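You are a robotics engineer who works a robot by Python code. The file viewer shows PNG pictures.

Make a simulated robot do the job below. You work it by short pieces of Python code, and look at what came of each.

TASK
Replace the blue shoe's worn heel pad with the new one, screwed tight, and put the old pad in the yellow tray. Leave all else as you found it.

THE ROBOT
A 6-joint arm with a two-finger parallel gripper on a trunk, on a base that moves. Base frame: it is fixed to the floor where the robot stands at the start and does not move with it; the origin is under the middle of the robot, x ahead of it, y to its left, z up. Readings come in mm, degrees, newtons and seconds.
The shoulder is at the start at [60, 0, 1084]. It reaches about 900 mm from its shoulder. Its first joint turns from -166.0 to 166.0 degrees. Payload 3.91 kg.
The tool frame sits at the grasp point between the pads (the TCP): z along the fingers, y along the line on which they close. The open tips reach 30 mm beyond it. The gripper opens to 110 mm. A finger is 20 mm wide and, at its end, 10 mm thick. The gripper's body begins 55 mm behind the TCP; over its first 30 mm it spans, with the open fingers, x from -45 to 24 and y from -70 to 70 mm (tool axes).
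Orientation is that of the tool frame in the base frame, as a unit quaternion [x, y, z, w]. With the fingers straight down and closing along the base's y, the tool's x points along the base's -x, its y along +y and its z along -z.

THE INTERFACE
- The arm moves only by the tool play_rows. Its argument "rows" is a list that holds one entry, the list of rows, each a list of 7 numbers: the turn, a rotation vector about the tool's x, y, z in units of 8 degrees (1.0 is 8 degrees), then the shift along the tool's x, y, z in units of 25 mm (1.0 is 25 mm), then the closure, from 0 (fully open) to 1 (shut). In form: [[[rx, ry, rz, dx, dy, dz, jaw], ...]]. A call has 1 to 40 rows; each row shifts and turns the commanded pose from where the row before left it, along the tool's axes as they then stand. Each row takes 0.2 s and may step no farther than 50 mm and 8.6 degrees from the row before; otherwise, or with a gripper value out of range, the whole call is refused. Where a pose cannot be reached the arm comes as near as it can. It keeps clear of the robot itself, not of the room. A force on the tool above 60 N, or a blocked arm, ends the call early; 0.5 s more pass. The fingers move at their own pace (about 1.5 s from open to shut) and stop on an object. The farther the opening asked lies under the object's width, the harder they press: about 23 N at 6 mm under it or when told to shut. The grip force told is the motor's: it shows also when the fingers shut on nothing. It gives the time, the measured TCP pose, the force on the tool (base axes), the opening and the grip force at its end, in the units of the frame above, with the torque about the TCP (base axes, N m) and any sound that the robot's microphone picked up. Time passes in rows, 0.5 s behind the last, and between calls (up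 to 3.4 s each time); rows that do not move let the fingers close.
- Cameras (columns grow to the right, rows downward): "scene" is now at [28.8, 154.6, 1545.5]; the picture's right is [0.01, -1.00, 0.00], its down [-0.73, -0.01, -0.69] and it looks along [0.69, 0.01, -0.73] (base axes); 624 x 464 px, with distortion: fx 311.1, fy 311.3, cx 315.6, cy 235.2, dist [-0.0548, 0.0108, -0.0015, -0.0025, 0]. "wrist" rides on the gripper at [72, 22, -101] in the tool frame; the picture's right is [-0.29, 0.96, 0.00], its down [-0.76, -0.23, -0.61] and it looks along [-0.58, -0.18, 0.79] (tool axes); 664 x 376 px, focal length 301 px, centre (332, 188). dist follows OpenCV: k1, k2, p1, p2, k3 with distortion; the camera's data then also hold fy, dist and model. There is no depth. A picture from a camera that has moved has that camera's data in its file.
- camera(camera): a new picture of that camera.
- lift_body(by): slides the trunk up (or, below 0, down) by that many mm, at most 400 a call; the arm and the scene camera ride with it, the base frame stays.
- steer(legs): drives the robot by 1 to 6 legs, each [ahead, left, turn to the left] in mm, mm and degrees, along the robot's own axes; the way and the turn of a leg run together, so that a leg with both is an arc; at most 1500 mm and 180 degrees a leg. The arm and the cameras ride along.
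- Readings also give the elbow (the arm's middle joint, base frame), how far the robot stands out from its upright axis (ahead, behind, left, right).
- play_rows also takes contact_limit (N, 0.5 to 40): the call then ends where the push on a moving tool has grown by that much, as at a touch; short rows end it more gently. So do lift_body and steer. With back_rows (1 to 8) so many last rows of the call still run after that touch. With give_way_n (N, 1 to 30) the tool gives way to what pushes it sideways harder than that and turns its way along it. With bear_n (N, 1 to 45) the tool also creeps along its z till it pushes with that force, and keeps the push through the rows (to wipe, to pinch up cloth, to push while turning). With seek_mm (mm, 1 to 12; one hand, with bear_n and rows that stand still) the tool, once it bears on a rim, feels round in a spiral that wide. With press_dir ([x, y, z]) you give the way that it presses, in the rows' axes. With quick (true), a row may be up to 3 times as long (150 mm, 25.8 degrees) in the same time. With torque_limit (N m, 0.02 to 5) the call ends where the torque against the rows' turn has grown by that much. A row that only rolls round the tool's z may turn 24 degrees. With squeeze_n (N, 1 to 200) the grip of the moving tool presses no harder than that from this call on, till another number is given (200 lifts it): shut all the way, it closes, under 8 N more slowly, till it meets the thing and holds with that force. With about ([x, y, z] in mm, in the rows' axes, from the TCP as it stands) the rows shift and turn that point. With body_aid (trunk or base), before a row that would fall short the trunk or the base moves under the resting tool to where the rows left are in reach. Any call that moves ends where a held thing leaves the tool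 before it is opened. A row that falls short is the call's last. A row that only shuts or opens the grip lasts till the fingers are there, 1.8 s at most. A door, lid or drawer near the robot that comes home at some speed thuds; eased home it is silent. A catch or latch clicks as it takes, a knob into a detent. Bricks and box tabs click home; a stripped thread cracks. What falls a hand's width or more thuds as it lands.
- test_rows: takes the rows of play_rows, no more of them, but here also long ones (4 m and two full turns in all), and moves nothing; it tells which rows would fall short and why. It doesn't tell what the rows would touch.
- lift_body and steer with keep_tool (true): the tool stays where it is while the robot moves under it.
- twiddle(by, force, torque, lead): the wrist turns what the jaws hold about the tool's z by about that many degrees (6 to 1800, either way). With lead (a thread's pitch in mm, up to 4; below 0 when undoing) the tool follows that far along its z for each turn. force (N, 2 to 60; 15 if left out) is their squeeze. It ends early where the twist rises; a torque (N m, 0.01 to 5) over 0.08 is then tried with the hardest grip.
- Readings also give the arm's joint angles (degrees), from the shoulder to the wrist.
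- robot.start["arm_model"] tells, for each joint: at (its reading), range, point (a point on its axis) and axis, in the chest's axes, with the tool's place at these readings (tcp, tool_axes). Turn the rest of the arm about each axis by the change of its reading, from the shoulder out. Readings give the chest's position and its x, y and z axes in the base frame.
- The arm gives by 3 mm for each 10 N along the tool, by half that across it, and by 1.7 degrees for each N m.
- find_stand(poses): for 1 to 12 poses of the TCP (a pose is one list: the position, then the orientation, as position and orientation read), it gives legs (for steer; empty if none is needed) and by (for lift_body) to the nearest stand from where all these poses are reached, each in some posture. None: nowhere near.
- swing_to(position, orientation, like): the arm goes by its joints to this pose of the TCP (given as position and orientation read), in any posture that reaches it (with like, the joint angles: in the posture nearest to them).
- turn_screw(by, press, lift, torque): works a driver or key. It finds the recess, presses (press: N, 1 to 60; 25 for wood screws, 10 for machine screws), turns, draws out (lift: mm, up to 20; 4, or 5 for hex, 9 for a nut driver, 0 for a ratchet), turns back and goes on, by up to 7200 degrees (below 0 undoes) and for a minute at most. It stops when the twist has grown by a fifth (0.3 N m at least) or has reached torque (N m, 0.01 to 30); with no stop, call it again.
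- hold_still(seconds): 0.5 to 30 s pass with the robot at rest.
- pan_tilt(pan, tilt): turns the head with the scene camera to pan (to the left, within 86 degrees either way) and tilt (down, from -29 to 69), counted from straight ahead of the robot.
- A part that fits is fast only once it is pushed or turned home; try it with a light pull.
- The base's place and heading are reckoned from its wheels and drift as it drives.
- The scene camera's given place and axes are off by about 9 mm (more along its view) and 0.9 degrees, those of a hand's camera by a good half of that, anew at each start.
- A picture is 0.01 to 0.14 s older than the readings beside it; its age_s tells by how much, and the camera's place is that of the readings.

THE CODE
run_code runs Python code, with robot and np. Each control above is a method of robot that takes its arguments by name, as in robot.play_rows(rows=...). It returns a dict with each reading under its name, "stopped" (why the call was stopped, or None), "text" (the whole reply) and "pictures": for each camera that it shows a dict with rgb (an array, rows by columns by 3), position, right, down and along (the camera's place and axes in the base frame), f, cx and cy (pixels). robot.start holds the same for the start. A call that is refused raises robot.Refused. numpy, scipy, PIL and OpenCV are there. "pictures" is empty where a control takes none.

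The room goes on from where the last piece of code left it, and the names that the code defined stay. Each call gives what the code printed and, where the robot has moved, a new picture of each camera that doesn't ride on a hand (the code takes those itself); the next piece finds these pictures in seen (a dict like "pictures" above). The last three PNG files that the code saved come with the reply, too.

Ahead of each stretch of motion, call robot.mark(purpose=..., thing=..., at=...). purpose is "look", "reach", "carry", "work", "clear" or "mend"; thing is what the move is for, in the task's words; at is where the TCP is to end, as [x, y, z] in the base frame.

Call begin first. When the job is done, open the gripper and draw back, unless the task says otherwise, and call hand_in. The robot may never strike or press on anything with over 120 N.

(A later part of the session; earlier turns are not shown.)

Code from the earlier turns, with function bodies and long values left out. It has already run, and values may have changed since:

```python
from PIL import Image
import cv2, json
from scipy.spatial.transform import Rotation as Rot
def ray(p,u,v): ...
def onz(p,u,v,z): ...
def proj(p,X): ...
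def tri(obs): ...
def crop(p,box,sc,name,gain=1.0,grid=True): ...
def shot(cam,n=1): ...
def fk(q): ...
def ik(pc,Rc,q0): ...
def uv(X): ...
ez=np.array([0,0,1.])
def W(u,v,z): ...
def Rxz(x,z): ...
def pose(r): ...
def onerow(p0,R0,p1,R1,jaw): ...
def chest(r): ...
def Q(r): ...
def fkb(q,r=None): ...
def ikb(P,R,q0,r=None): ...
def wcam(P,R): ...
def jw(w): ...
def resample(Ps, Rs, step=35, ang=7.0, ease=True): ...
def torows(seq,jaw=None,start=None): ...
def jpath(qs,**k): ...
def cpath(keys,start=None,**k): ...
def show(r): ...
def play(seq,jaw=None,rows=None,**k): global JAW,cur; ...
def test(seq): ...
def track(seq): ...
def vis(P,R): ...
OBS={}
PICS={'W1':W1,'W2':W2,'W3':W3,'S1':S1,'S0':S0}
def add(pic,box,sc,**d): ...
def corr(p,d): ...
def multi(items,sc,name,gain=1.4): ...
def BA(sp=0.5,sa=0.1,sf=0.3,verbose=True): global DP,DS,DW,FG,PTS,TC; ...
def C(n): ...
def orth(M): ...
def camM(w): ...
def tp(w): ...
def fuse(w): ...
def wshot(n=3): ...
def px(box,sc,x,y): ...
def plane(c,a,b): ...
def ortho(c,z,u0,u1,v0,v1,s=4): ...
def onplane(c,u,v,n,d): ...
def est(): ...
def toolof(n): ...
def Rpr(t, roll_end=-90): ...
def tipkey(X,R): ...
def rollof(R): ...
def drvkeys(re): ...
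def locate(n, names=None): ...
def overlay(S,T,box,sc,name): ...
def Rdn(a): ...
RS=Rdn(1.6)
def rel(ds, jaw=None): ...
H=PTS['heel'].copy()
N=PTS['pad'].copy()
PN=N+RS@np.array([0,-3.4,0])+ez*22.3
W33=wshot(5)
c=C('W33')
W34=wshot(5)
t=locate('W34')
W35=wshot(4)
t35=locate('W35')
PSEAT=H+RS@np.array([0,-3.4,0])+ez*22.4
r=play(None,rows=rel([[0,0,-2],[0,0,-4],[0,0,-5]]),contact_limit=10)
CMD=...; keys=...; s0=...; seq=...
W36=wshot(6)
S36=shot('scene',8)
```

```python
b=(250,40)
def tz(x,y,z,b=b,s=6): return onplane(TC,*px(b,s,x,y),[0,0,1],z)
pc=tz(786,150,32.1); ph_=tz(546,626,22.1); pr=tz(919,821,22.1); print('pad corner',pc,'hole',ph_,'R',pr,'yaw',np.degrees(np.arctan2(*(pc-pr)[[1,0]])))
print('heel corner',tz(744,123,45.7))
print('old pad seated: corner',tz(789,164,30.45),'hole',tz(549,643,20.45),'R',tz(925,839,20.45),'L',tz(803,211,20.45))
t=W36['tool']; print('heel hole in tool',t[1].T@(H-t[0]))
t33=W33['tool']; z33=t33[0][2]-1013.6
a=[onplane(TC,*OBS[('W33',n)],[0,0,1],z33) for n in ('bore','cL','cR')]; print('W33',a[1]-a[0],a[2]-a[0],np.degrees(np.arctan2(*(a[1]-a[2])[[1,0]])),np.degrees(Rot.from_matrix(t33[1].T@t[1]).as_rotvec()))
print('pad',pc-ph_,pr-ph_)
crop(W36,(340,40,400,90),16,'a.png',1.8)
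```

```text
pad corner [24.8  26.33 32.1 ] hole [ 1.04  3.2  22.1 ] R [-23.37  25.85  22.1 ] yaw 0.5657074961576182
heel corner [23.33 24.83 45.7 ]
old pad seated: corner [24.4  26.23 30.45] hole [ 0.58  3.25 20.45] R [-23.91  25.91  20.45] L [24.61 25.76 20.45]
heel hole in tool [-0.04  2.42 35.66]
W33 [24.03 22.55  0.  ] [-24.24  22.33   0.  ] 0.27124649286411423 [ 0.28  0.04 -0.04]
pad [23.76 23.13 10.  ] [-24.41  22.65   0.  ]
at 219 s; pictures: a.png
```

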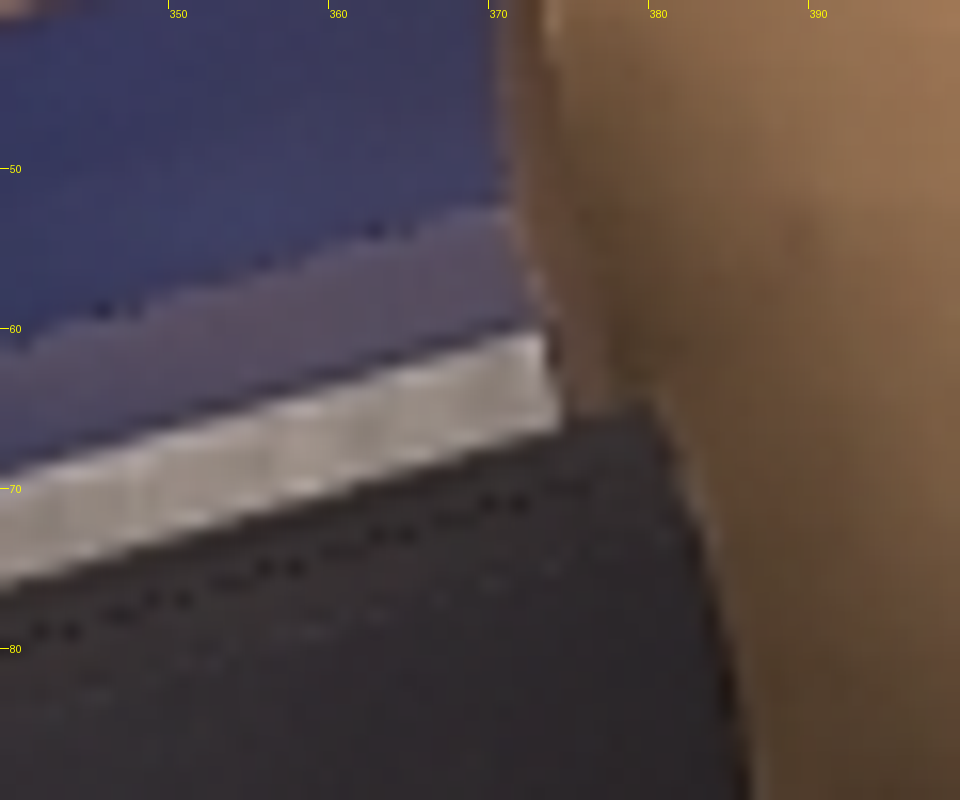

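```python
rows=rel([[-1.4,-0.6,3.5],[0,0,3],[0,0,2]]); rows[0][2]=-0.2/8
play(None,rows=rows,contact_limit=4)
W37=wshot(6); PICS['W37']=W37; t=W37['tool']; print(uv(t[0]))
crop(W37,(250,40,430,200),6,'a.png',1.8); crop(W37,(340,40,400,90),16,'b.png',1.8)
z=t[0][2]-1013.6; print(z,'ideal heel corner',(proj(TC,[1.04+24.03,3.2+22.55,z])[0]+.5-[340,40])*16)
```

```text
t 219.6 uvz [ 337.56  657.45 1050.1 ] z [-0.0, -0.004, -1.0] x [-1.0, -0.031, 0.001] F [-0.16 -0.12  0.4 ] T [0.01, -0.02, 0.03] w 51.1 22.8 q [-20.   45.5  57.4  -0.2  77.2  57. ] stop None
   > joints allow a turn about the tool's z of: [110.0, -230.0]
[ 337.6   656.61 1050.28]
36.68050044420386 ideal heel corner [606.91 344.47]
at 220 s; pictures: scene, a.png, b.png
```

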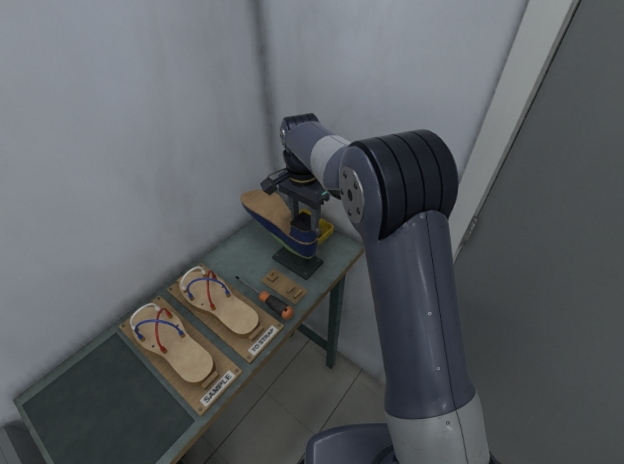

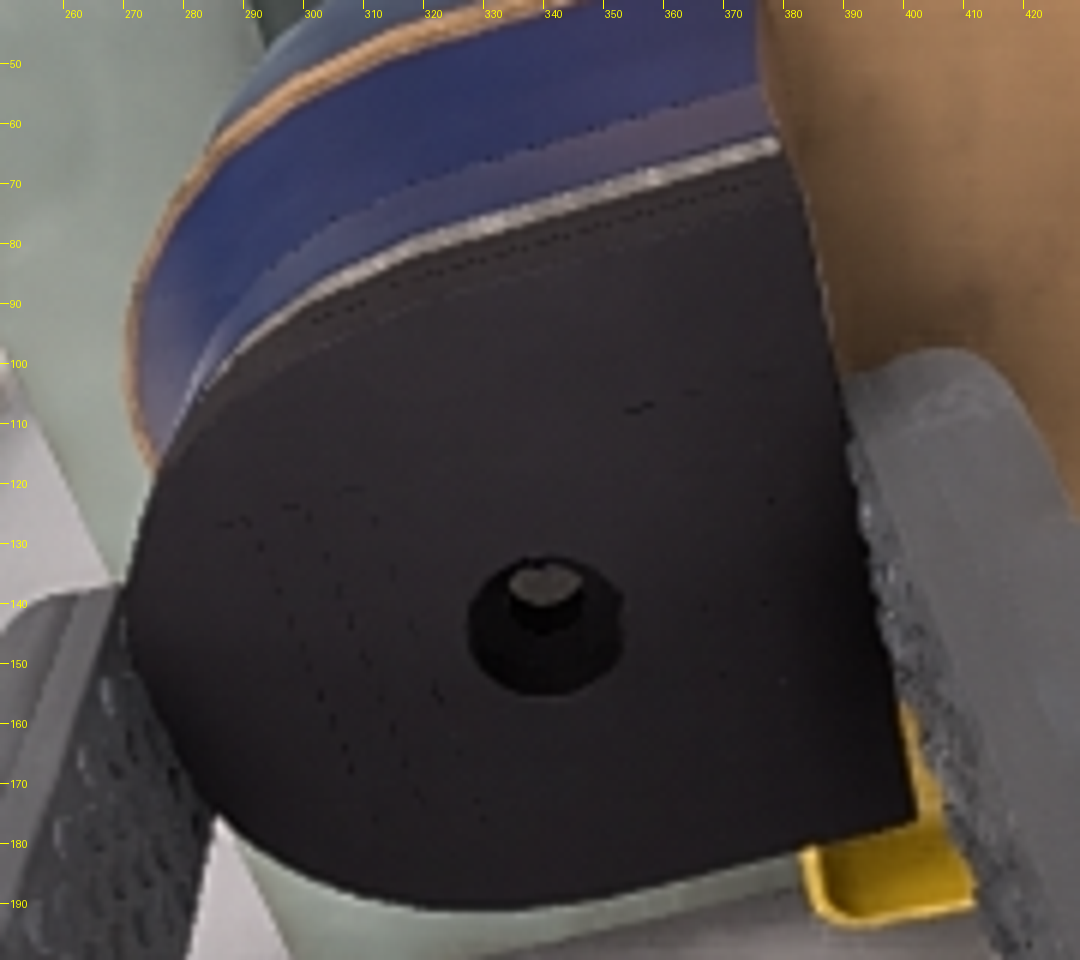

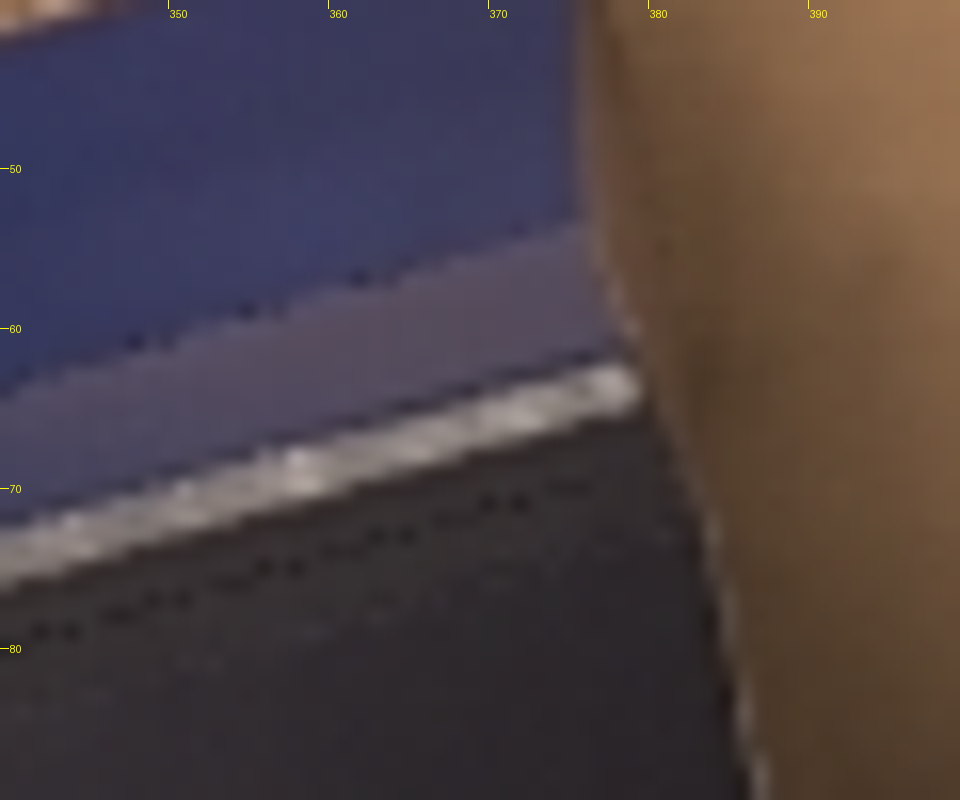

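```python
print(onplane(TC,*px((340,40),16,634,362),[0,0,1],z))
robot.mark(purpose="work",thing="press the new heel pad home",at=PSEAT.round().tolist())
play(None,rows=rel([[-0.5,0.25,0.6]]+[[0,0,1.0]]*10),contact_limit=10)
W38=wshot(6); PICS['W38']=W38; t=W38['tool']; print(uv(t[0]))
crop(W38,(250,40,430,200),6,'a.png',1.8); crop(W38,(340,40,400,90),16,'b.png',1.8)
```

```text
[24.46 26.32 36.68]
t 222.5 uvz [ 339.03  656.58 1045.6 ] z [-0.002, -0.001, -1.0] x [-1.0, -0.031, 0.002] F [-0.59 -0.22  0.  ] T [0.02, 0.05, -0.02] w 51.1 22.6 q [-19.9  45.7  57.9   0.   76.4  56.9] stop stopped in row 11: the force on the tool changed by as much as was asked; the commanded pose now lies on the row's line, as far along as the tool got
   > joints allow a turn about the tool's z of: [110.0, -230.0]
   > stopped in row 11: the force on the tool changed by as much as was asked; the commanded pose now lies on the row's line, as far along as the tool got
[ 339.54  656.26 1045.78]
at 222 s; pictures: scene, a.png, b.png
```

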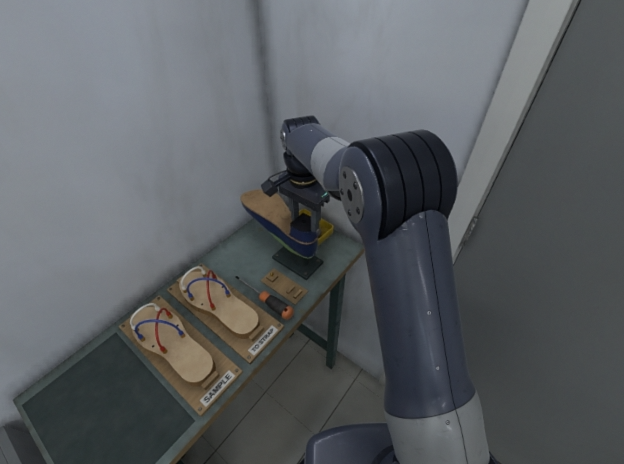

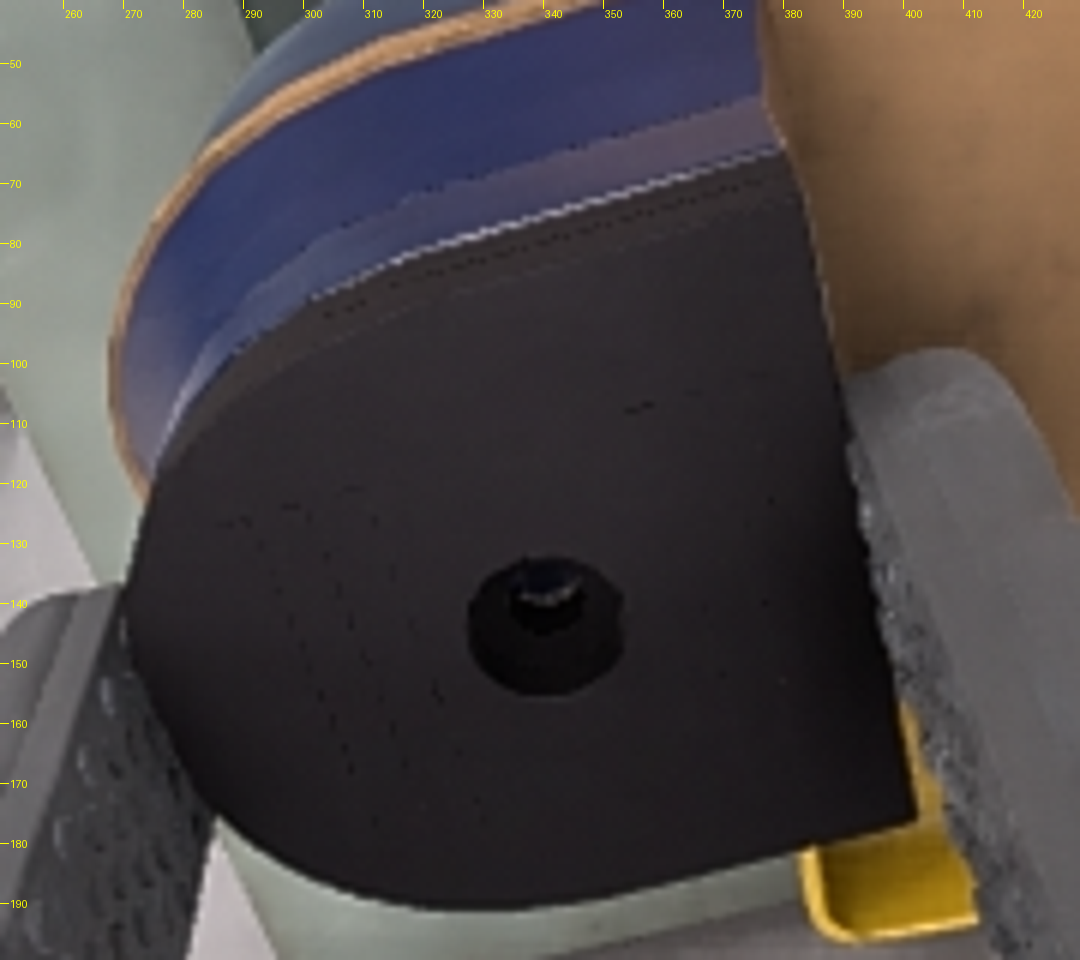

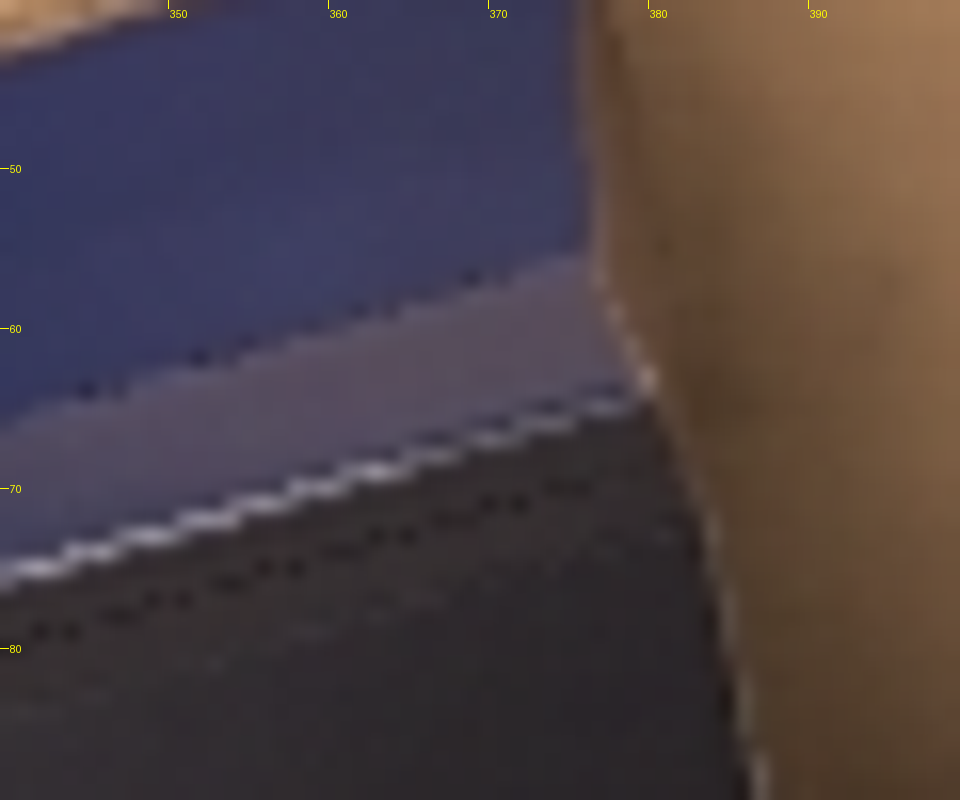

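```python
robot.mark(purpose="clear",thing="new heel pad",at=(PSEAT+ez*28).round().tolist())
play(None,rows=[[0,0,0,0,0,0,jw(62)]]+rel([[0,0,-8],[0,0,-16]],jw(62)))
W39=wshot(6); PICS['W39']=W39; t=W39['tool']; print(uv(t[0]))
crop(W39,(250,30,430,190),6,'a.png',1.8)
s0=(W(338.6,656.6,1069.7),t[1])
PK=W(245.4,701.6,895.8)
robot.mark(purpose="reach",thing="heel screw",at=PK.round().tolist())
keys=[(W(292,672,1076),RS),(W(248,692,1040),RS),(W(244,700,970),RS),(PK+ez*24,RS)]
seq=cpath(keys,start=s0,step=30)+[(PK+ez*16,RS)]
play(None,rows=torows(seq,jw(18),start=s0)); CMD=seq[-1]
W40=wshot(4); PICS['W40']=W40; print(uv(W40['tool'][0]),uv(CMD[0]))
crop(W40,(290,75,375,160),12,'b.png',1.5)
```

```text
t 223.7 uvz [ 338.07  656.97 1069.7 ] z [-0.001, -0.003, -1.0] x [-1.0, -0.031, 0.001] F [-0.3  -0.11 -0.2 ] T [-0.01, 0.03, -0.03] w 62.4 0.1 q [-19.9  44.5  55.8  -0.1  79.8  56.9] stop None
   > joints allow a turn about the tool's z of: [110.0, -230.0]
[ 338.48  656.62 1070.15]
t 226.2 uvz [244.93 702.52 911.6 ] z [0.001, 0.003, -1.0] x [-1.0, -0.031, -0.001] F [ 0.81  0.26 -1.2 ] T [0.0, -0.02, 0.02] w 18.0 0.2 q [-30.5  55.8  64.7   0.1  59.4  67.5] stop None
   > joints allow a turn about the tool's z of: [100.0, -240.0]
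[245.1  702.09 912.3 ] [245.4 701.6 911.8]
at 226 s; pictures: scene, a.png, b.png
```

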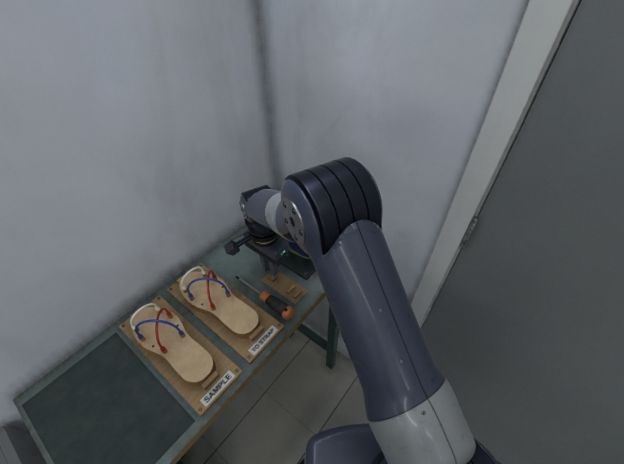

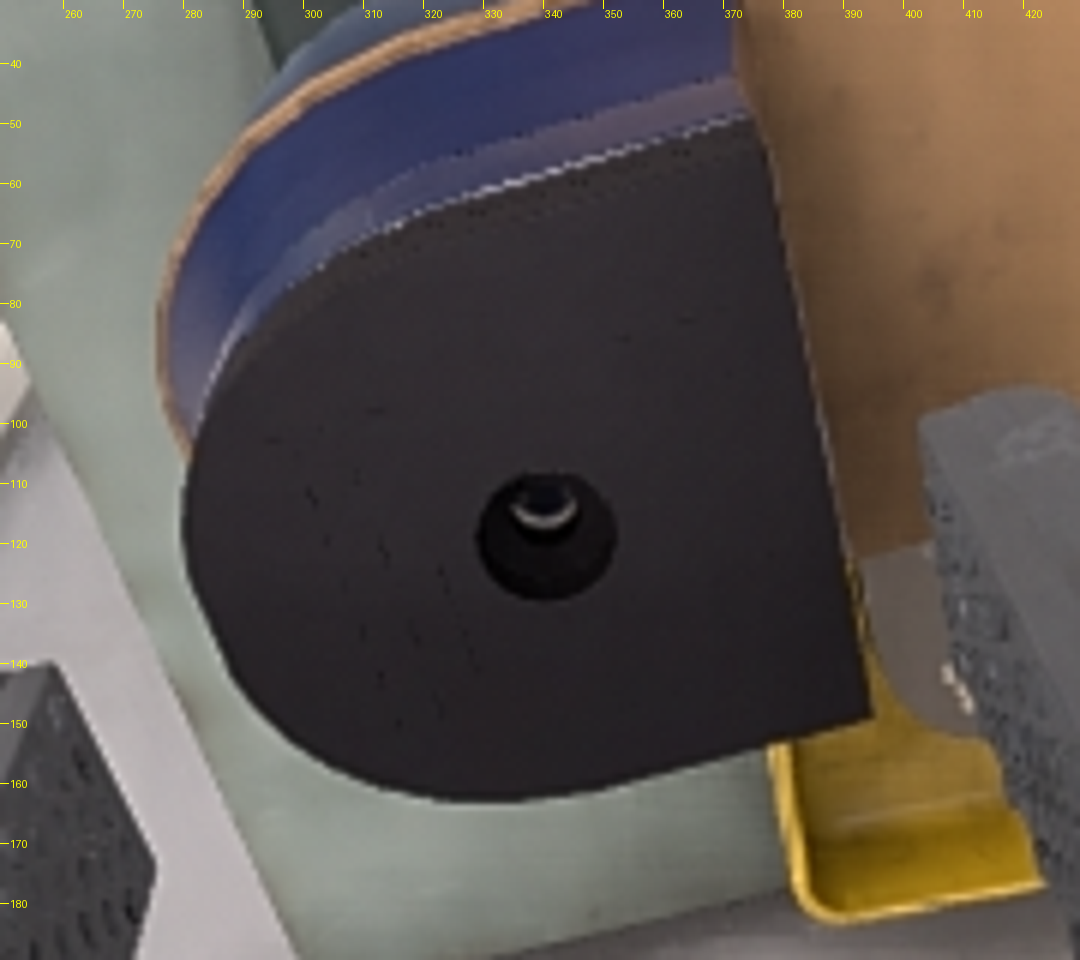

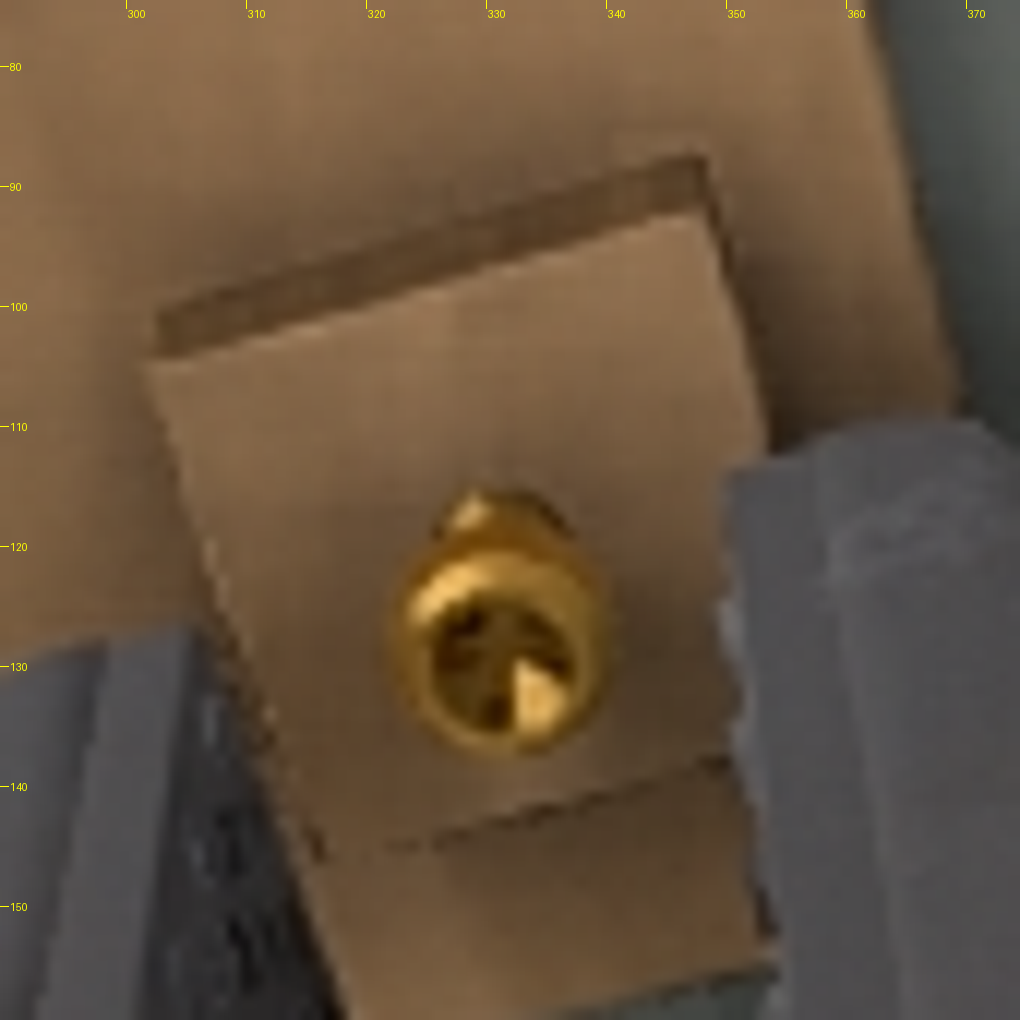

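```python
add('W40',(290,75),12,kBL=(706,208),kFL=(142,365)); t=locate('W40'); print(uv(t[0]))
hd=onplane(TC,*px((290,75),12,501,664),[0,0,1],t[0][2]-872.5); print('head in tool',hd)
dz=t[0][2]-897.2
play(None,rows=rel([[hd[0],hd[1]*0.4,5],[0,0,5],[0,0,dz-11.5],[0,0,1.5]]),contact_limit=3)
W41=wshot(4); PICS['W41']=W41; t=W41['tool']; print(uv(t[0]))
crop(W41,(290,85,375,170),12,'a.png',1.6); print('ideal',(proj(TC,[0,0,t[0][2]-872.5])[0]+.5-[290,85])*12)
```

```text
W40 dp [ 0.29 -0.13 -0.05  0.02  0.05 -0.01] rms 0.16
[245.05 702.52 912.24]
head in tool [-0.07 -1.16 39.74]
t 227.3 uvz [245.15 701.93 897.5 ] z [0.001, 0.003, -1.0] x [-1.0, -0.031, -0.001] F [ 0.61 -0.28  0.  ] T [-0.02, -0.03, 0.01] w 18.0 0.0 q [-30.4  57.1  65.    0.1  57.7  67.5] stop None
   > joints allow a turn about the tool's z of: [100.0, -240.0]
[245.25 702.01 897.55]
ideal [532.33 718.73]
at 227 s; pictures: scene, a.png
```

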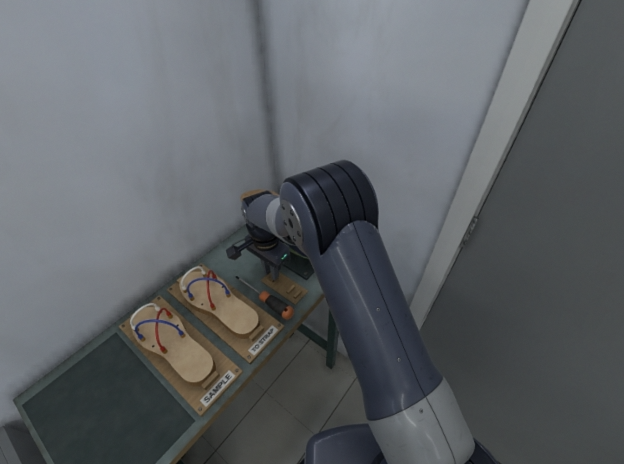

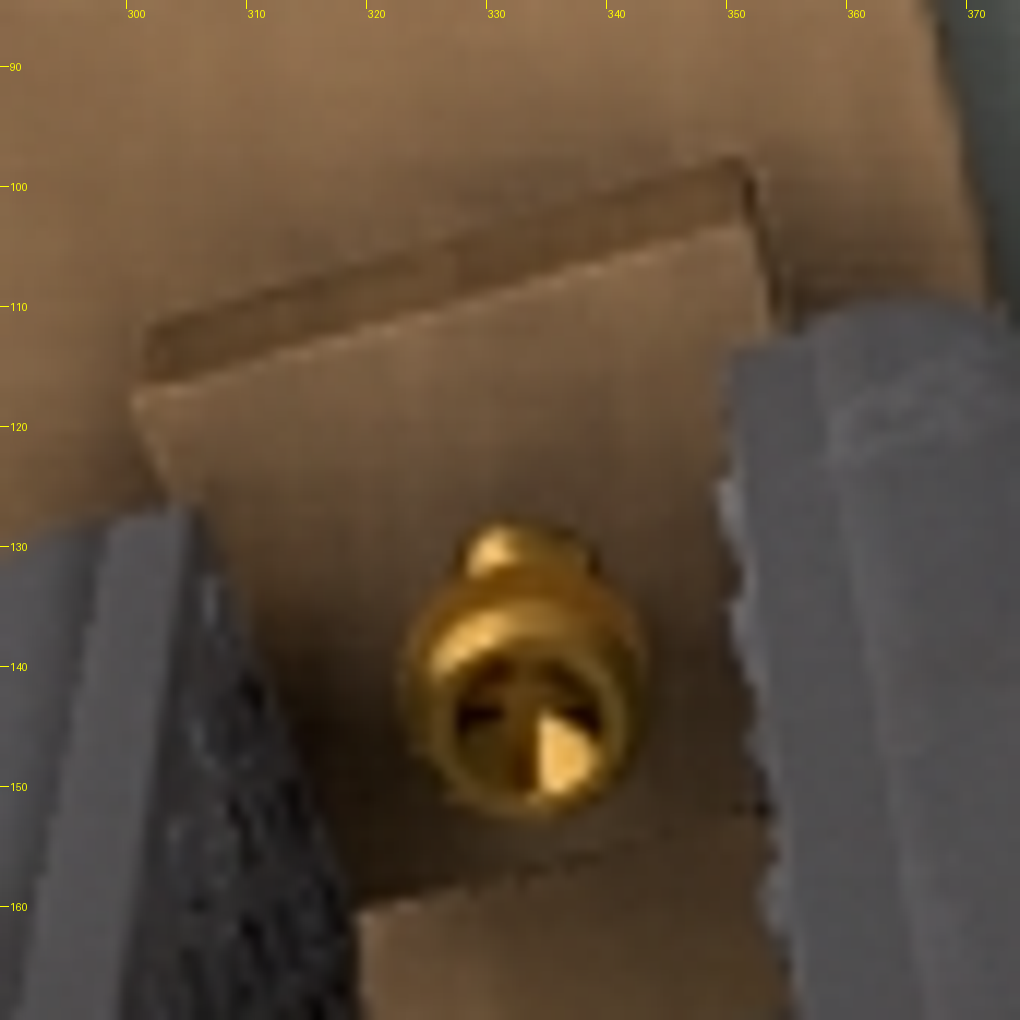

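```python
play(None,rows=[[0,0,0,0,0,0.3/25,jw(18)],[0,0,0,0,0,0,1.0]][1:],squeeze_n=15)
PI=W(337.1,660.1,1057)
robot.mark(purpose="carry",thing="heel screw to the new pad",at=PI.round().tolist())
r=play(None,rows=rel([[0,0,-2],[0,0,-4],[0,0,-5],[0,0,-4]]),contact_limit=6)
W42=wshot(4); crop(W42,(290,80,375,165),12,'a.png',1.6)
if not r['stopped'] and r['gripper_width']>6:
    s0=(W(245.3,701.8,912.5),W41['tool'][1])
    keys=[(W(244,700,980),RS),(W(248,692,1050),RS),(W(290,674,1088),RS),(PI+ez*28,RS)]
    seq=cpath(keys,start=s0,step=30)+[(PI+ez*22,RS),(PI+ez*19,RS)]
    play(None,rows=torows(seq,1.0,start=s0)); CMD=seq[-1]
W43=wshot(6); PICS['W43']=W43; print(uv(W43['tool'][0]),uv(CMD[0]))
crop(W43,(290,80,375,165),12,'b.png',2.2)
```

```text
t 228.1 uvz [245.46 702.18 897.6 ] z [0.001, -0.002, -1.0] x [-1.0, -0.031, -0.001] F [ 0.28 -0.03  0.3 ] T [0.0, -0.01, -0.01] w 8.2 14.7 q [-30.5  57.3  64.7   0.   58.1  67.5] stop None
   > mean force: [-0.01, 0.05, 0.23]
   > joints allow a turn about the tool's z of: [100.0, -240.0]
t 229.3 uvz [244.93 701.88 910.3 ] z [0.001, -0.002, -1.0] x [-1.0, -0.031, -0.001] F [ 0.89 -0.31  1.  ] T [0.04, -0.01, 0.0] w 8.2 15.1 q [-30.5  56.   64.4   0.   59.6  67.6] stop None
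   > joints allow a turn about the tool's z of: [100.0, -240.0]
t 232.0 uvz [ 338.16  660.87 1074.2 ] z [0.001, -0.002, -1.0] x [-1.0, -0.031, -0.001] F [ 1.05  0.45 -0.3 ] T [0.04, 0.0, 0.0] w 8.2 14.4 q [-20.1  44.9  54.2   0.   80.9  57.1] stop None
   > joints allow a turn about the tool's z of: [110.0, -230.0]
[ 338.49  660.59 1074.29] [ 337.1  660.1 1076. ]
at 232 s; pictures: scene, a.png, b.png
```

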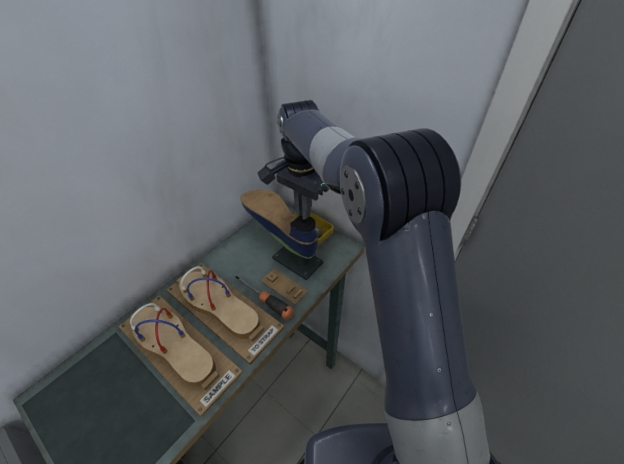

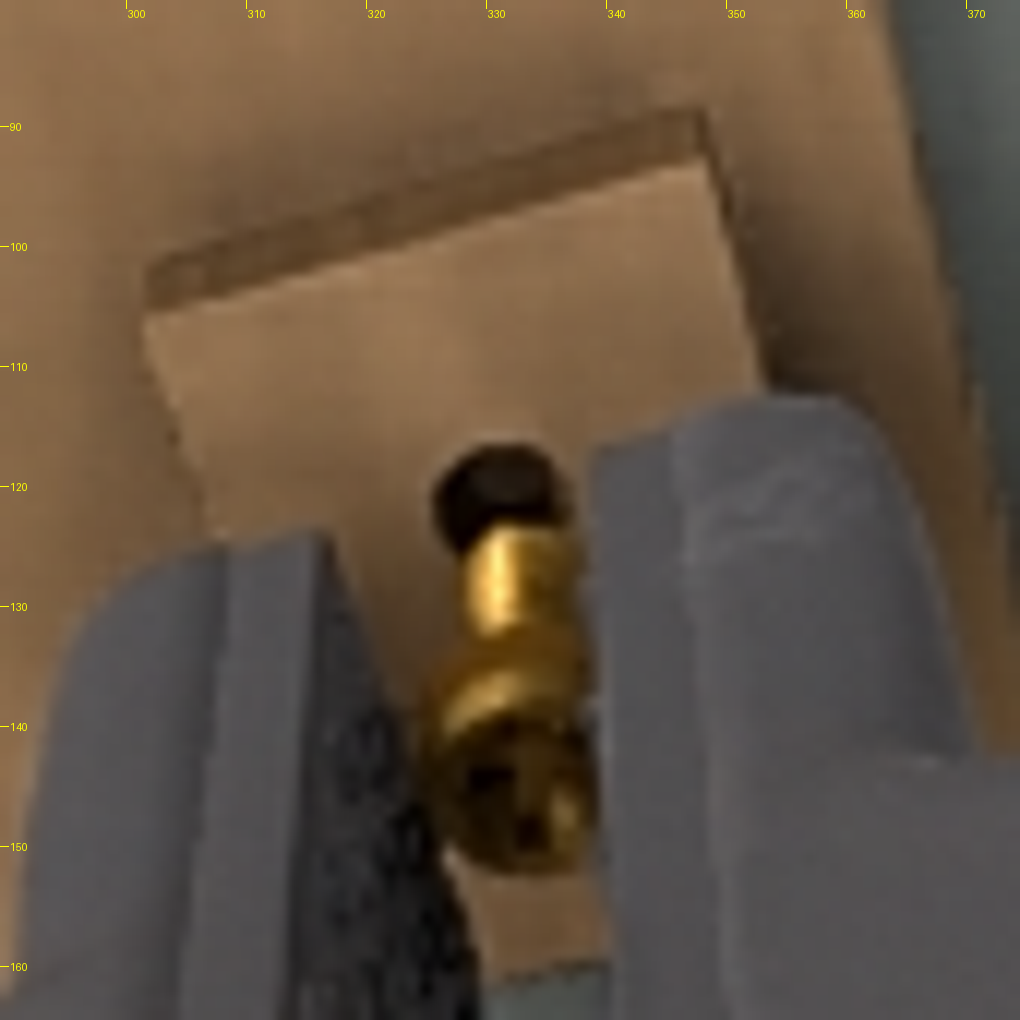

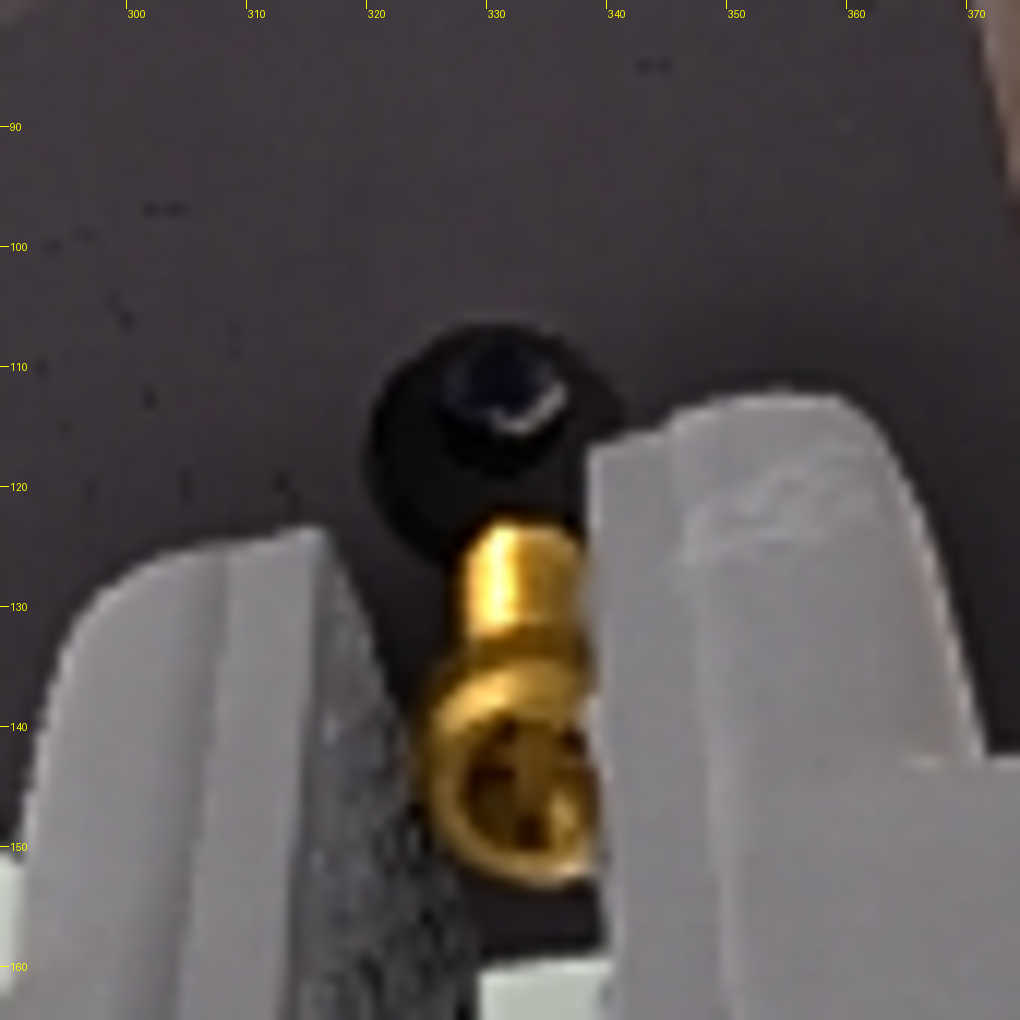

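```python
t=W43['tool']; z=t[0][2]-1023.6
cb=tz(500,450,z,(290,80),12); th=tz(503,413,z+4.6,(290,80),12); ST2=onplane(TC,333.1,127.0,[0,0,1],42.5); print(cb,th,ST2)
d=(cb+th)/2-ST2
play(None,rows=rel([[d[0],d[1]*0.7,3],[0,0,3.5],[0,0,2.5]]),contact_limit=3)
W44=wshot(6); PICS['W44']=W44; t=W44['tool']; print(uv(t[0])); z=t[0][2]-1023.6
crop(W44,(290,80,375,165),12,'a.png',2.4); print('ideal',(proj(TC,[ST2[0],ST2[1],z])[0]+.5-[290,80])*12)
def ring(name,c,r,box,sc):
    im=np.array(Image.open(name)); a=np.linspace(0,2*np.pi,25)
    for q in (proj(TC,np.array(c)+r*np.stack([np.cos(a),np.sin(a),0*a],1))+.5-np.array(box))*sc: cv2.circle(im,tuple(int(round(k)) for k in q),2,(0,255,0),-1)
    Image.fromarray(im).save(name)
ring('a.png',[ST2[0],ST2[1],z],5.8,(290,80),12)
```

```text
[ 1.43 -0.73 50.69] [ 1.02 -0.7  55.29] [-0.22 -0.27 42.5 ]
t 233.0 uvz [ 336.81  660.31 1066.4 ] z [0.001, -0.002, -1.0] x [-1.0, -0.031, -0.001] F [ 0.08  0.06 -0.1 ] T [-0.01, 0.05, 0.0] w 8.2 14.0 q [-20.2  45.   55.5   0.   79.5  57.3] stop None
   > joints allow a turn about the tool's z of: [110.0, -230.0]
[ 336.64  660.25 1066.6 ]
ideal [523.11 564.47]
at 233 s; pictures: scene, a.png
```

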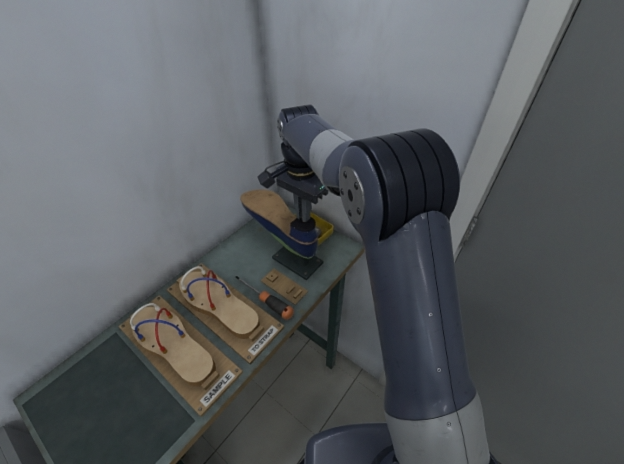

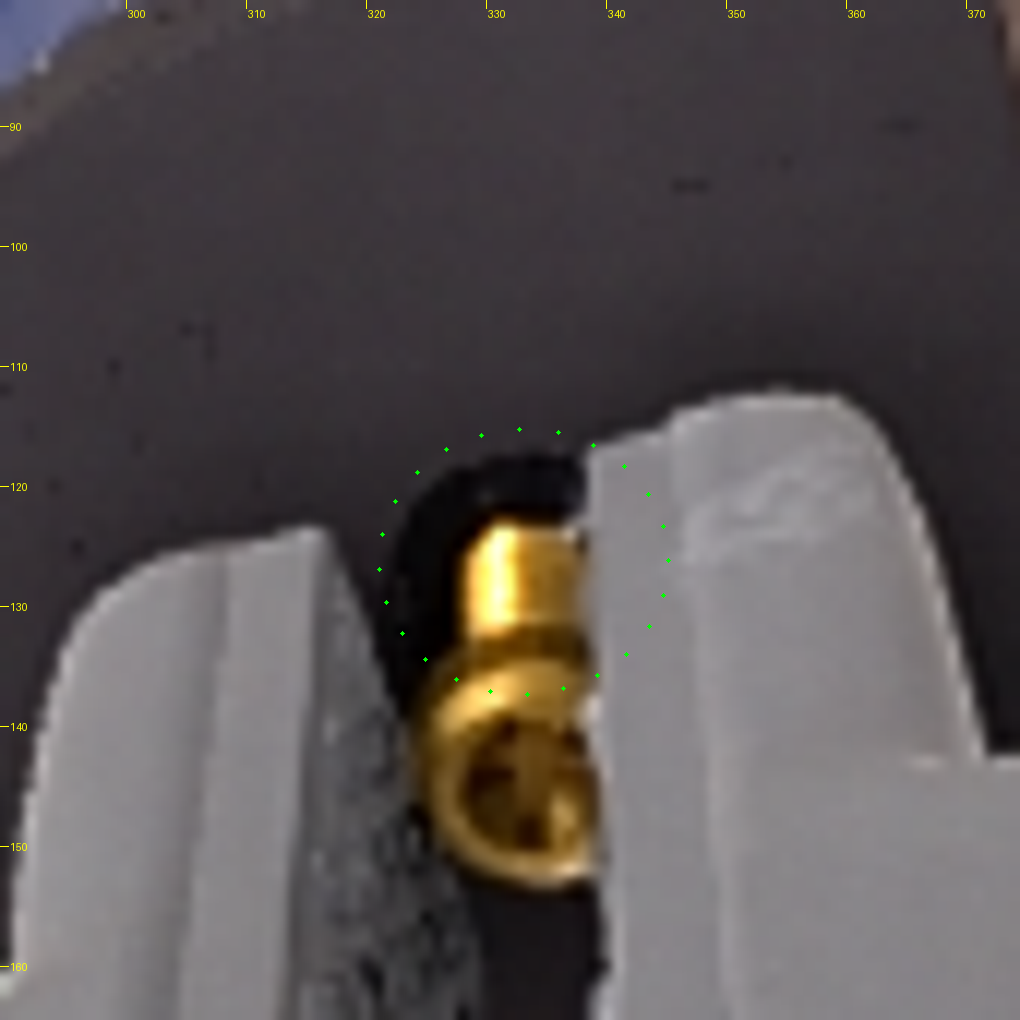

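```python
play(None,rows=rel([[-0.55,0,1.2]]+[[0,0,1.2]]*6+[[0,0,.9]]*6),contact_limit=3)
W45=wshot(6); PICS['W45']=W45; t=W45['tool']; print(uv(t[0])); z=t[0][2]-1023.6
crop(W45,(290,80,375,165),12,'a.png',2.4); ring('a.png',[ST2[0],ST2[1],z],5.6,(290,80),12)
```

```text
t 235.4 uvz [ 336.11  660.39 1056.4 ] z [0.001, -0.002, -1.0] x [-1.0, -0.031, -0.001] F [-1.25  0.92 -0.6 ] T [0.0, -0.03, -0.01] w 8.2 14.3 q [-20.2  45.5  56.4   0.   78.2  57.3] stop stopped in row 10: the force on the tool changed by as much as was asked; the commanded pose now lies on the row's line, as far along as the tool got
   > joints allow a turn about the tool's z of: [110.0, -230.0]
   > stopped in row 10: the force on the tool changed by as much as was asked; the commanded pose now lies on the row's line, as far along as the tool got
[ 335.98  659.99 1056.61]
at 235 s; pictures: scene, a.png
```

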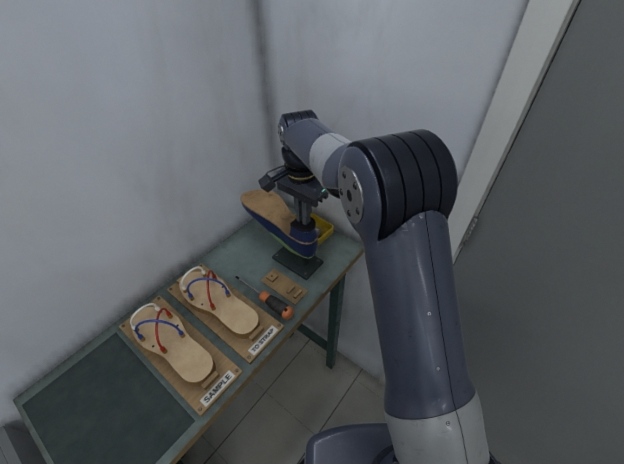

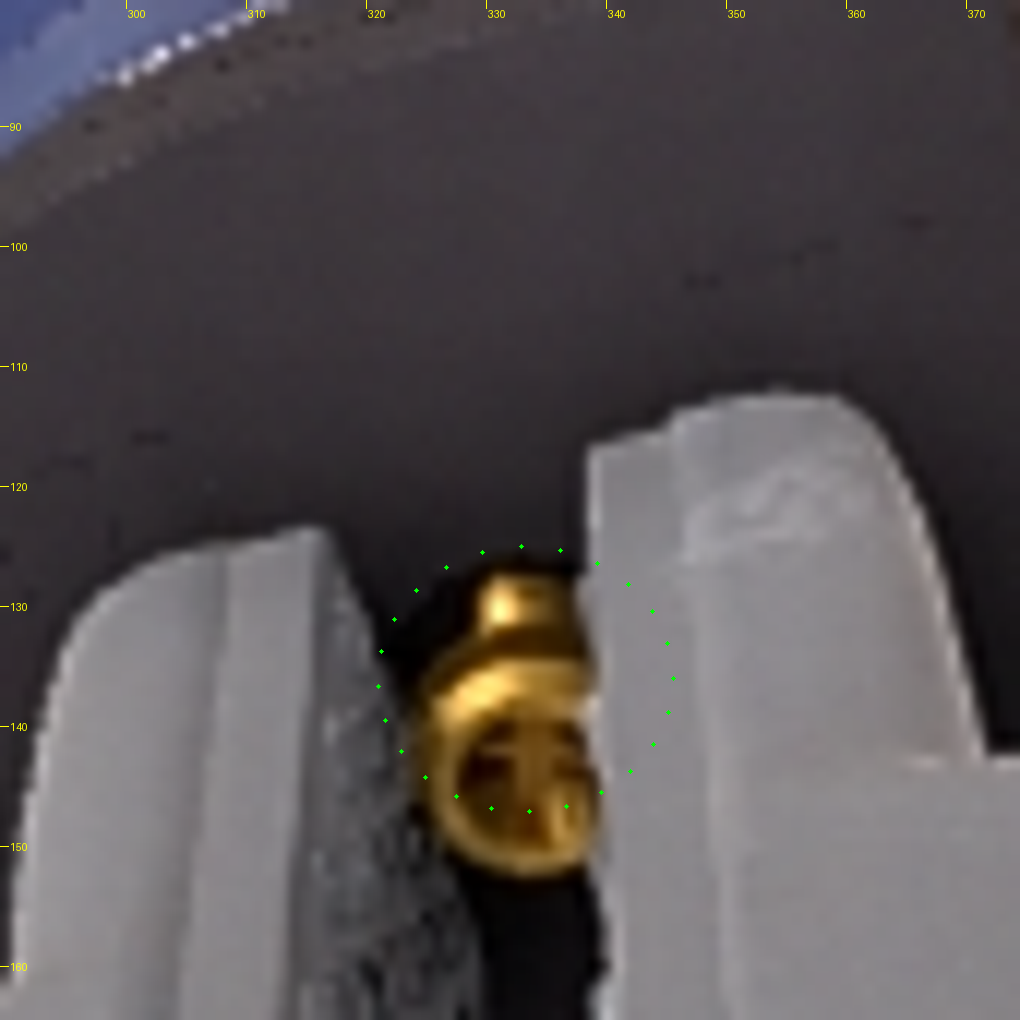

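```python
robot.mark(purpose="work",thing="start the heel screw by hand",at=W(336.7,660.1,1054.5).round().tolist())
play(None,rows=rel([[-0.6,0,0.4]]))
cur=robot.twiddle(by=360,force=15,lead=2.0); show(cur); JAW=jw(cur['gripper_width'])
W46=wshot(6); PICS['W46']=W46; t=W46['tool']; print(uv(t[0])); z=t[0][2]-1023.6
crop(W46,(290,80,375,165),12,'a.png',2.4); crop(W46,(250,40,430,200),6,'b.png',1.8)
```

```text
t 235.7 uvz [ 336.09  660.25 1056.4 ] z [0.001, -0.002, -1.0] x [-1.0, -0.031, -0.001] F [-1.71  2.47 -0.4 ] T [0.1, 0.0, -0.04] w 8.2 14.2 q [-20.2  45.4  56.5   0.   78.1  57.2] stop None
   > joints allow a turn about the tool's z of: [110.0, -230.0]
t 251.6 uvz [ 337.14  660.06 1054.4 ] z [-0.004, 0.001, -1.0] x [-1.0, -0.028, 0.004] F [-0.61 -0.36  0.5 ] T [-0.02, -0.01, -0.01] w 15.1 0.1 q [-20.1  45.5  56.5   0.2  78.   57.3] stop None
   > mean force: [-0.29, 0.4, -0.14]
   > fingers rolled: 360.0
   > strokes: 4
[ 337.82  659.81 1055.11]
at 252 s; pictures: scene, a.png, b.png
```

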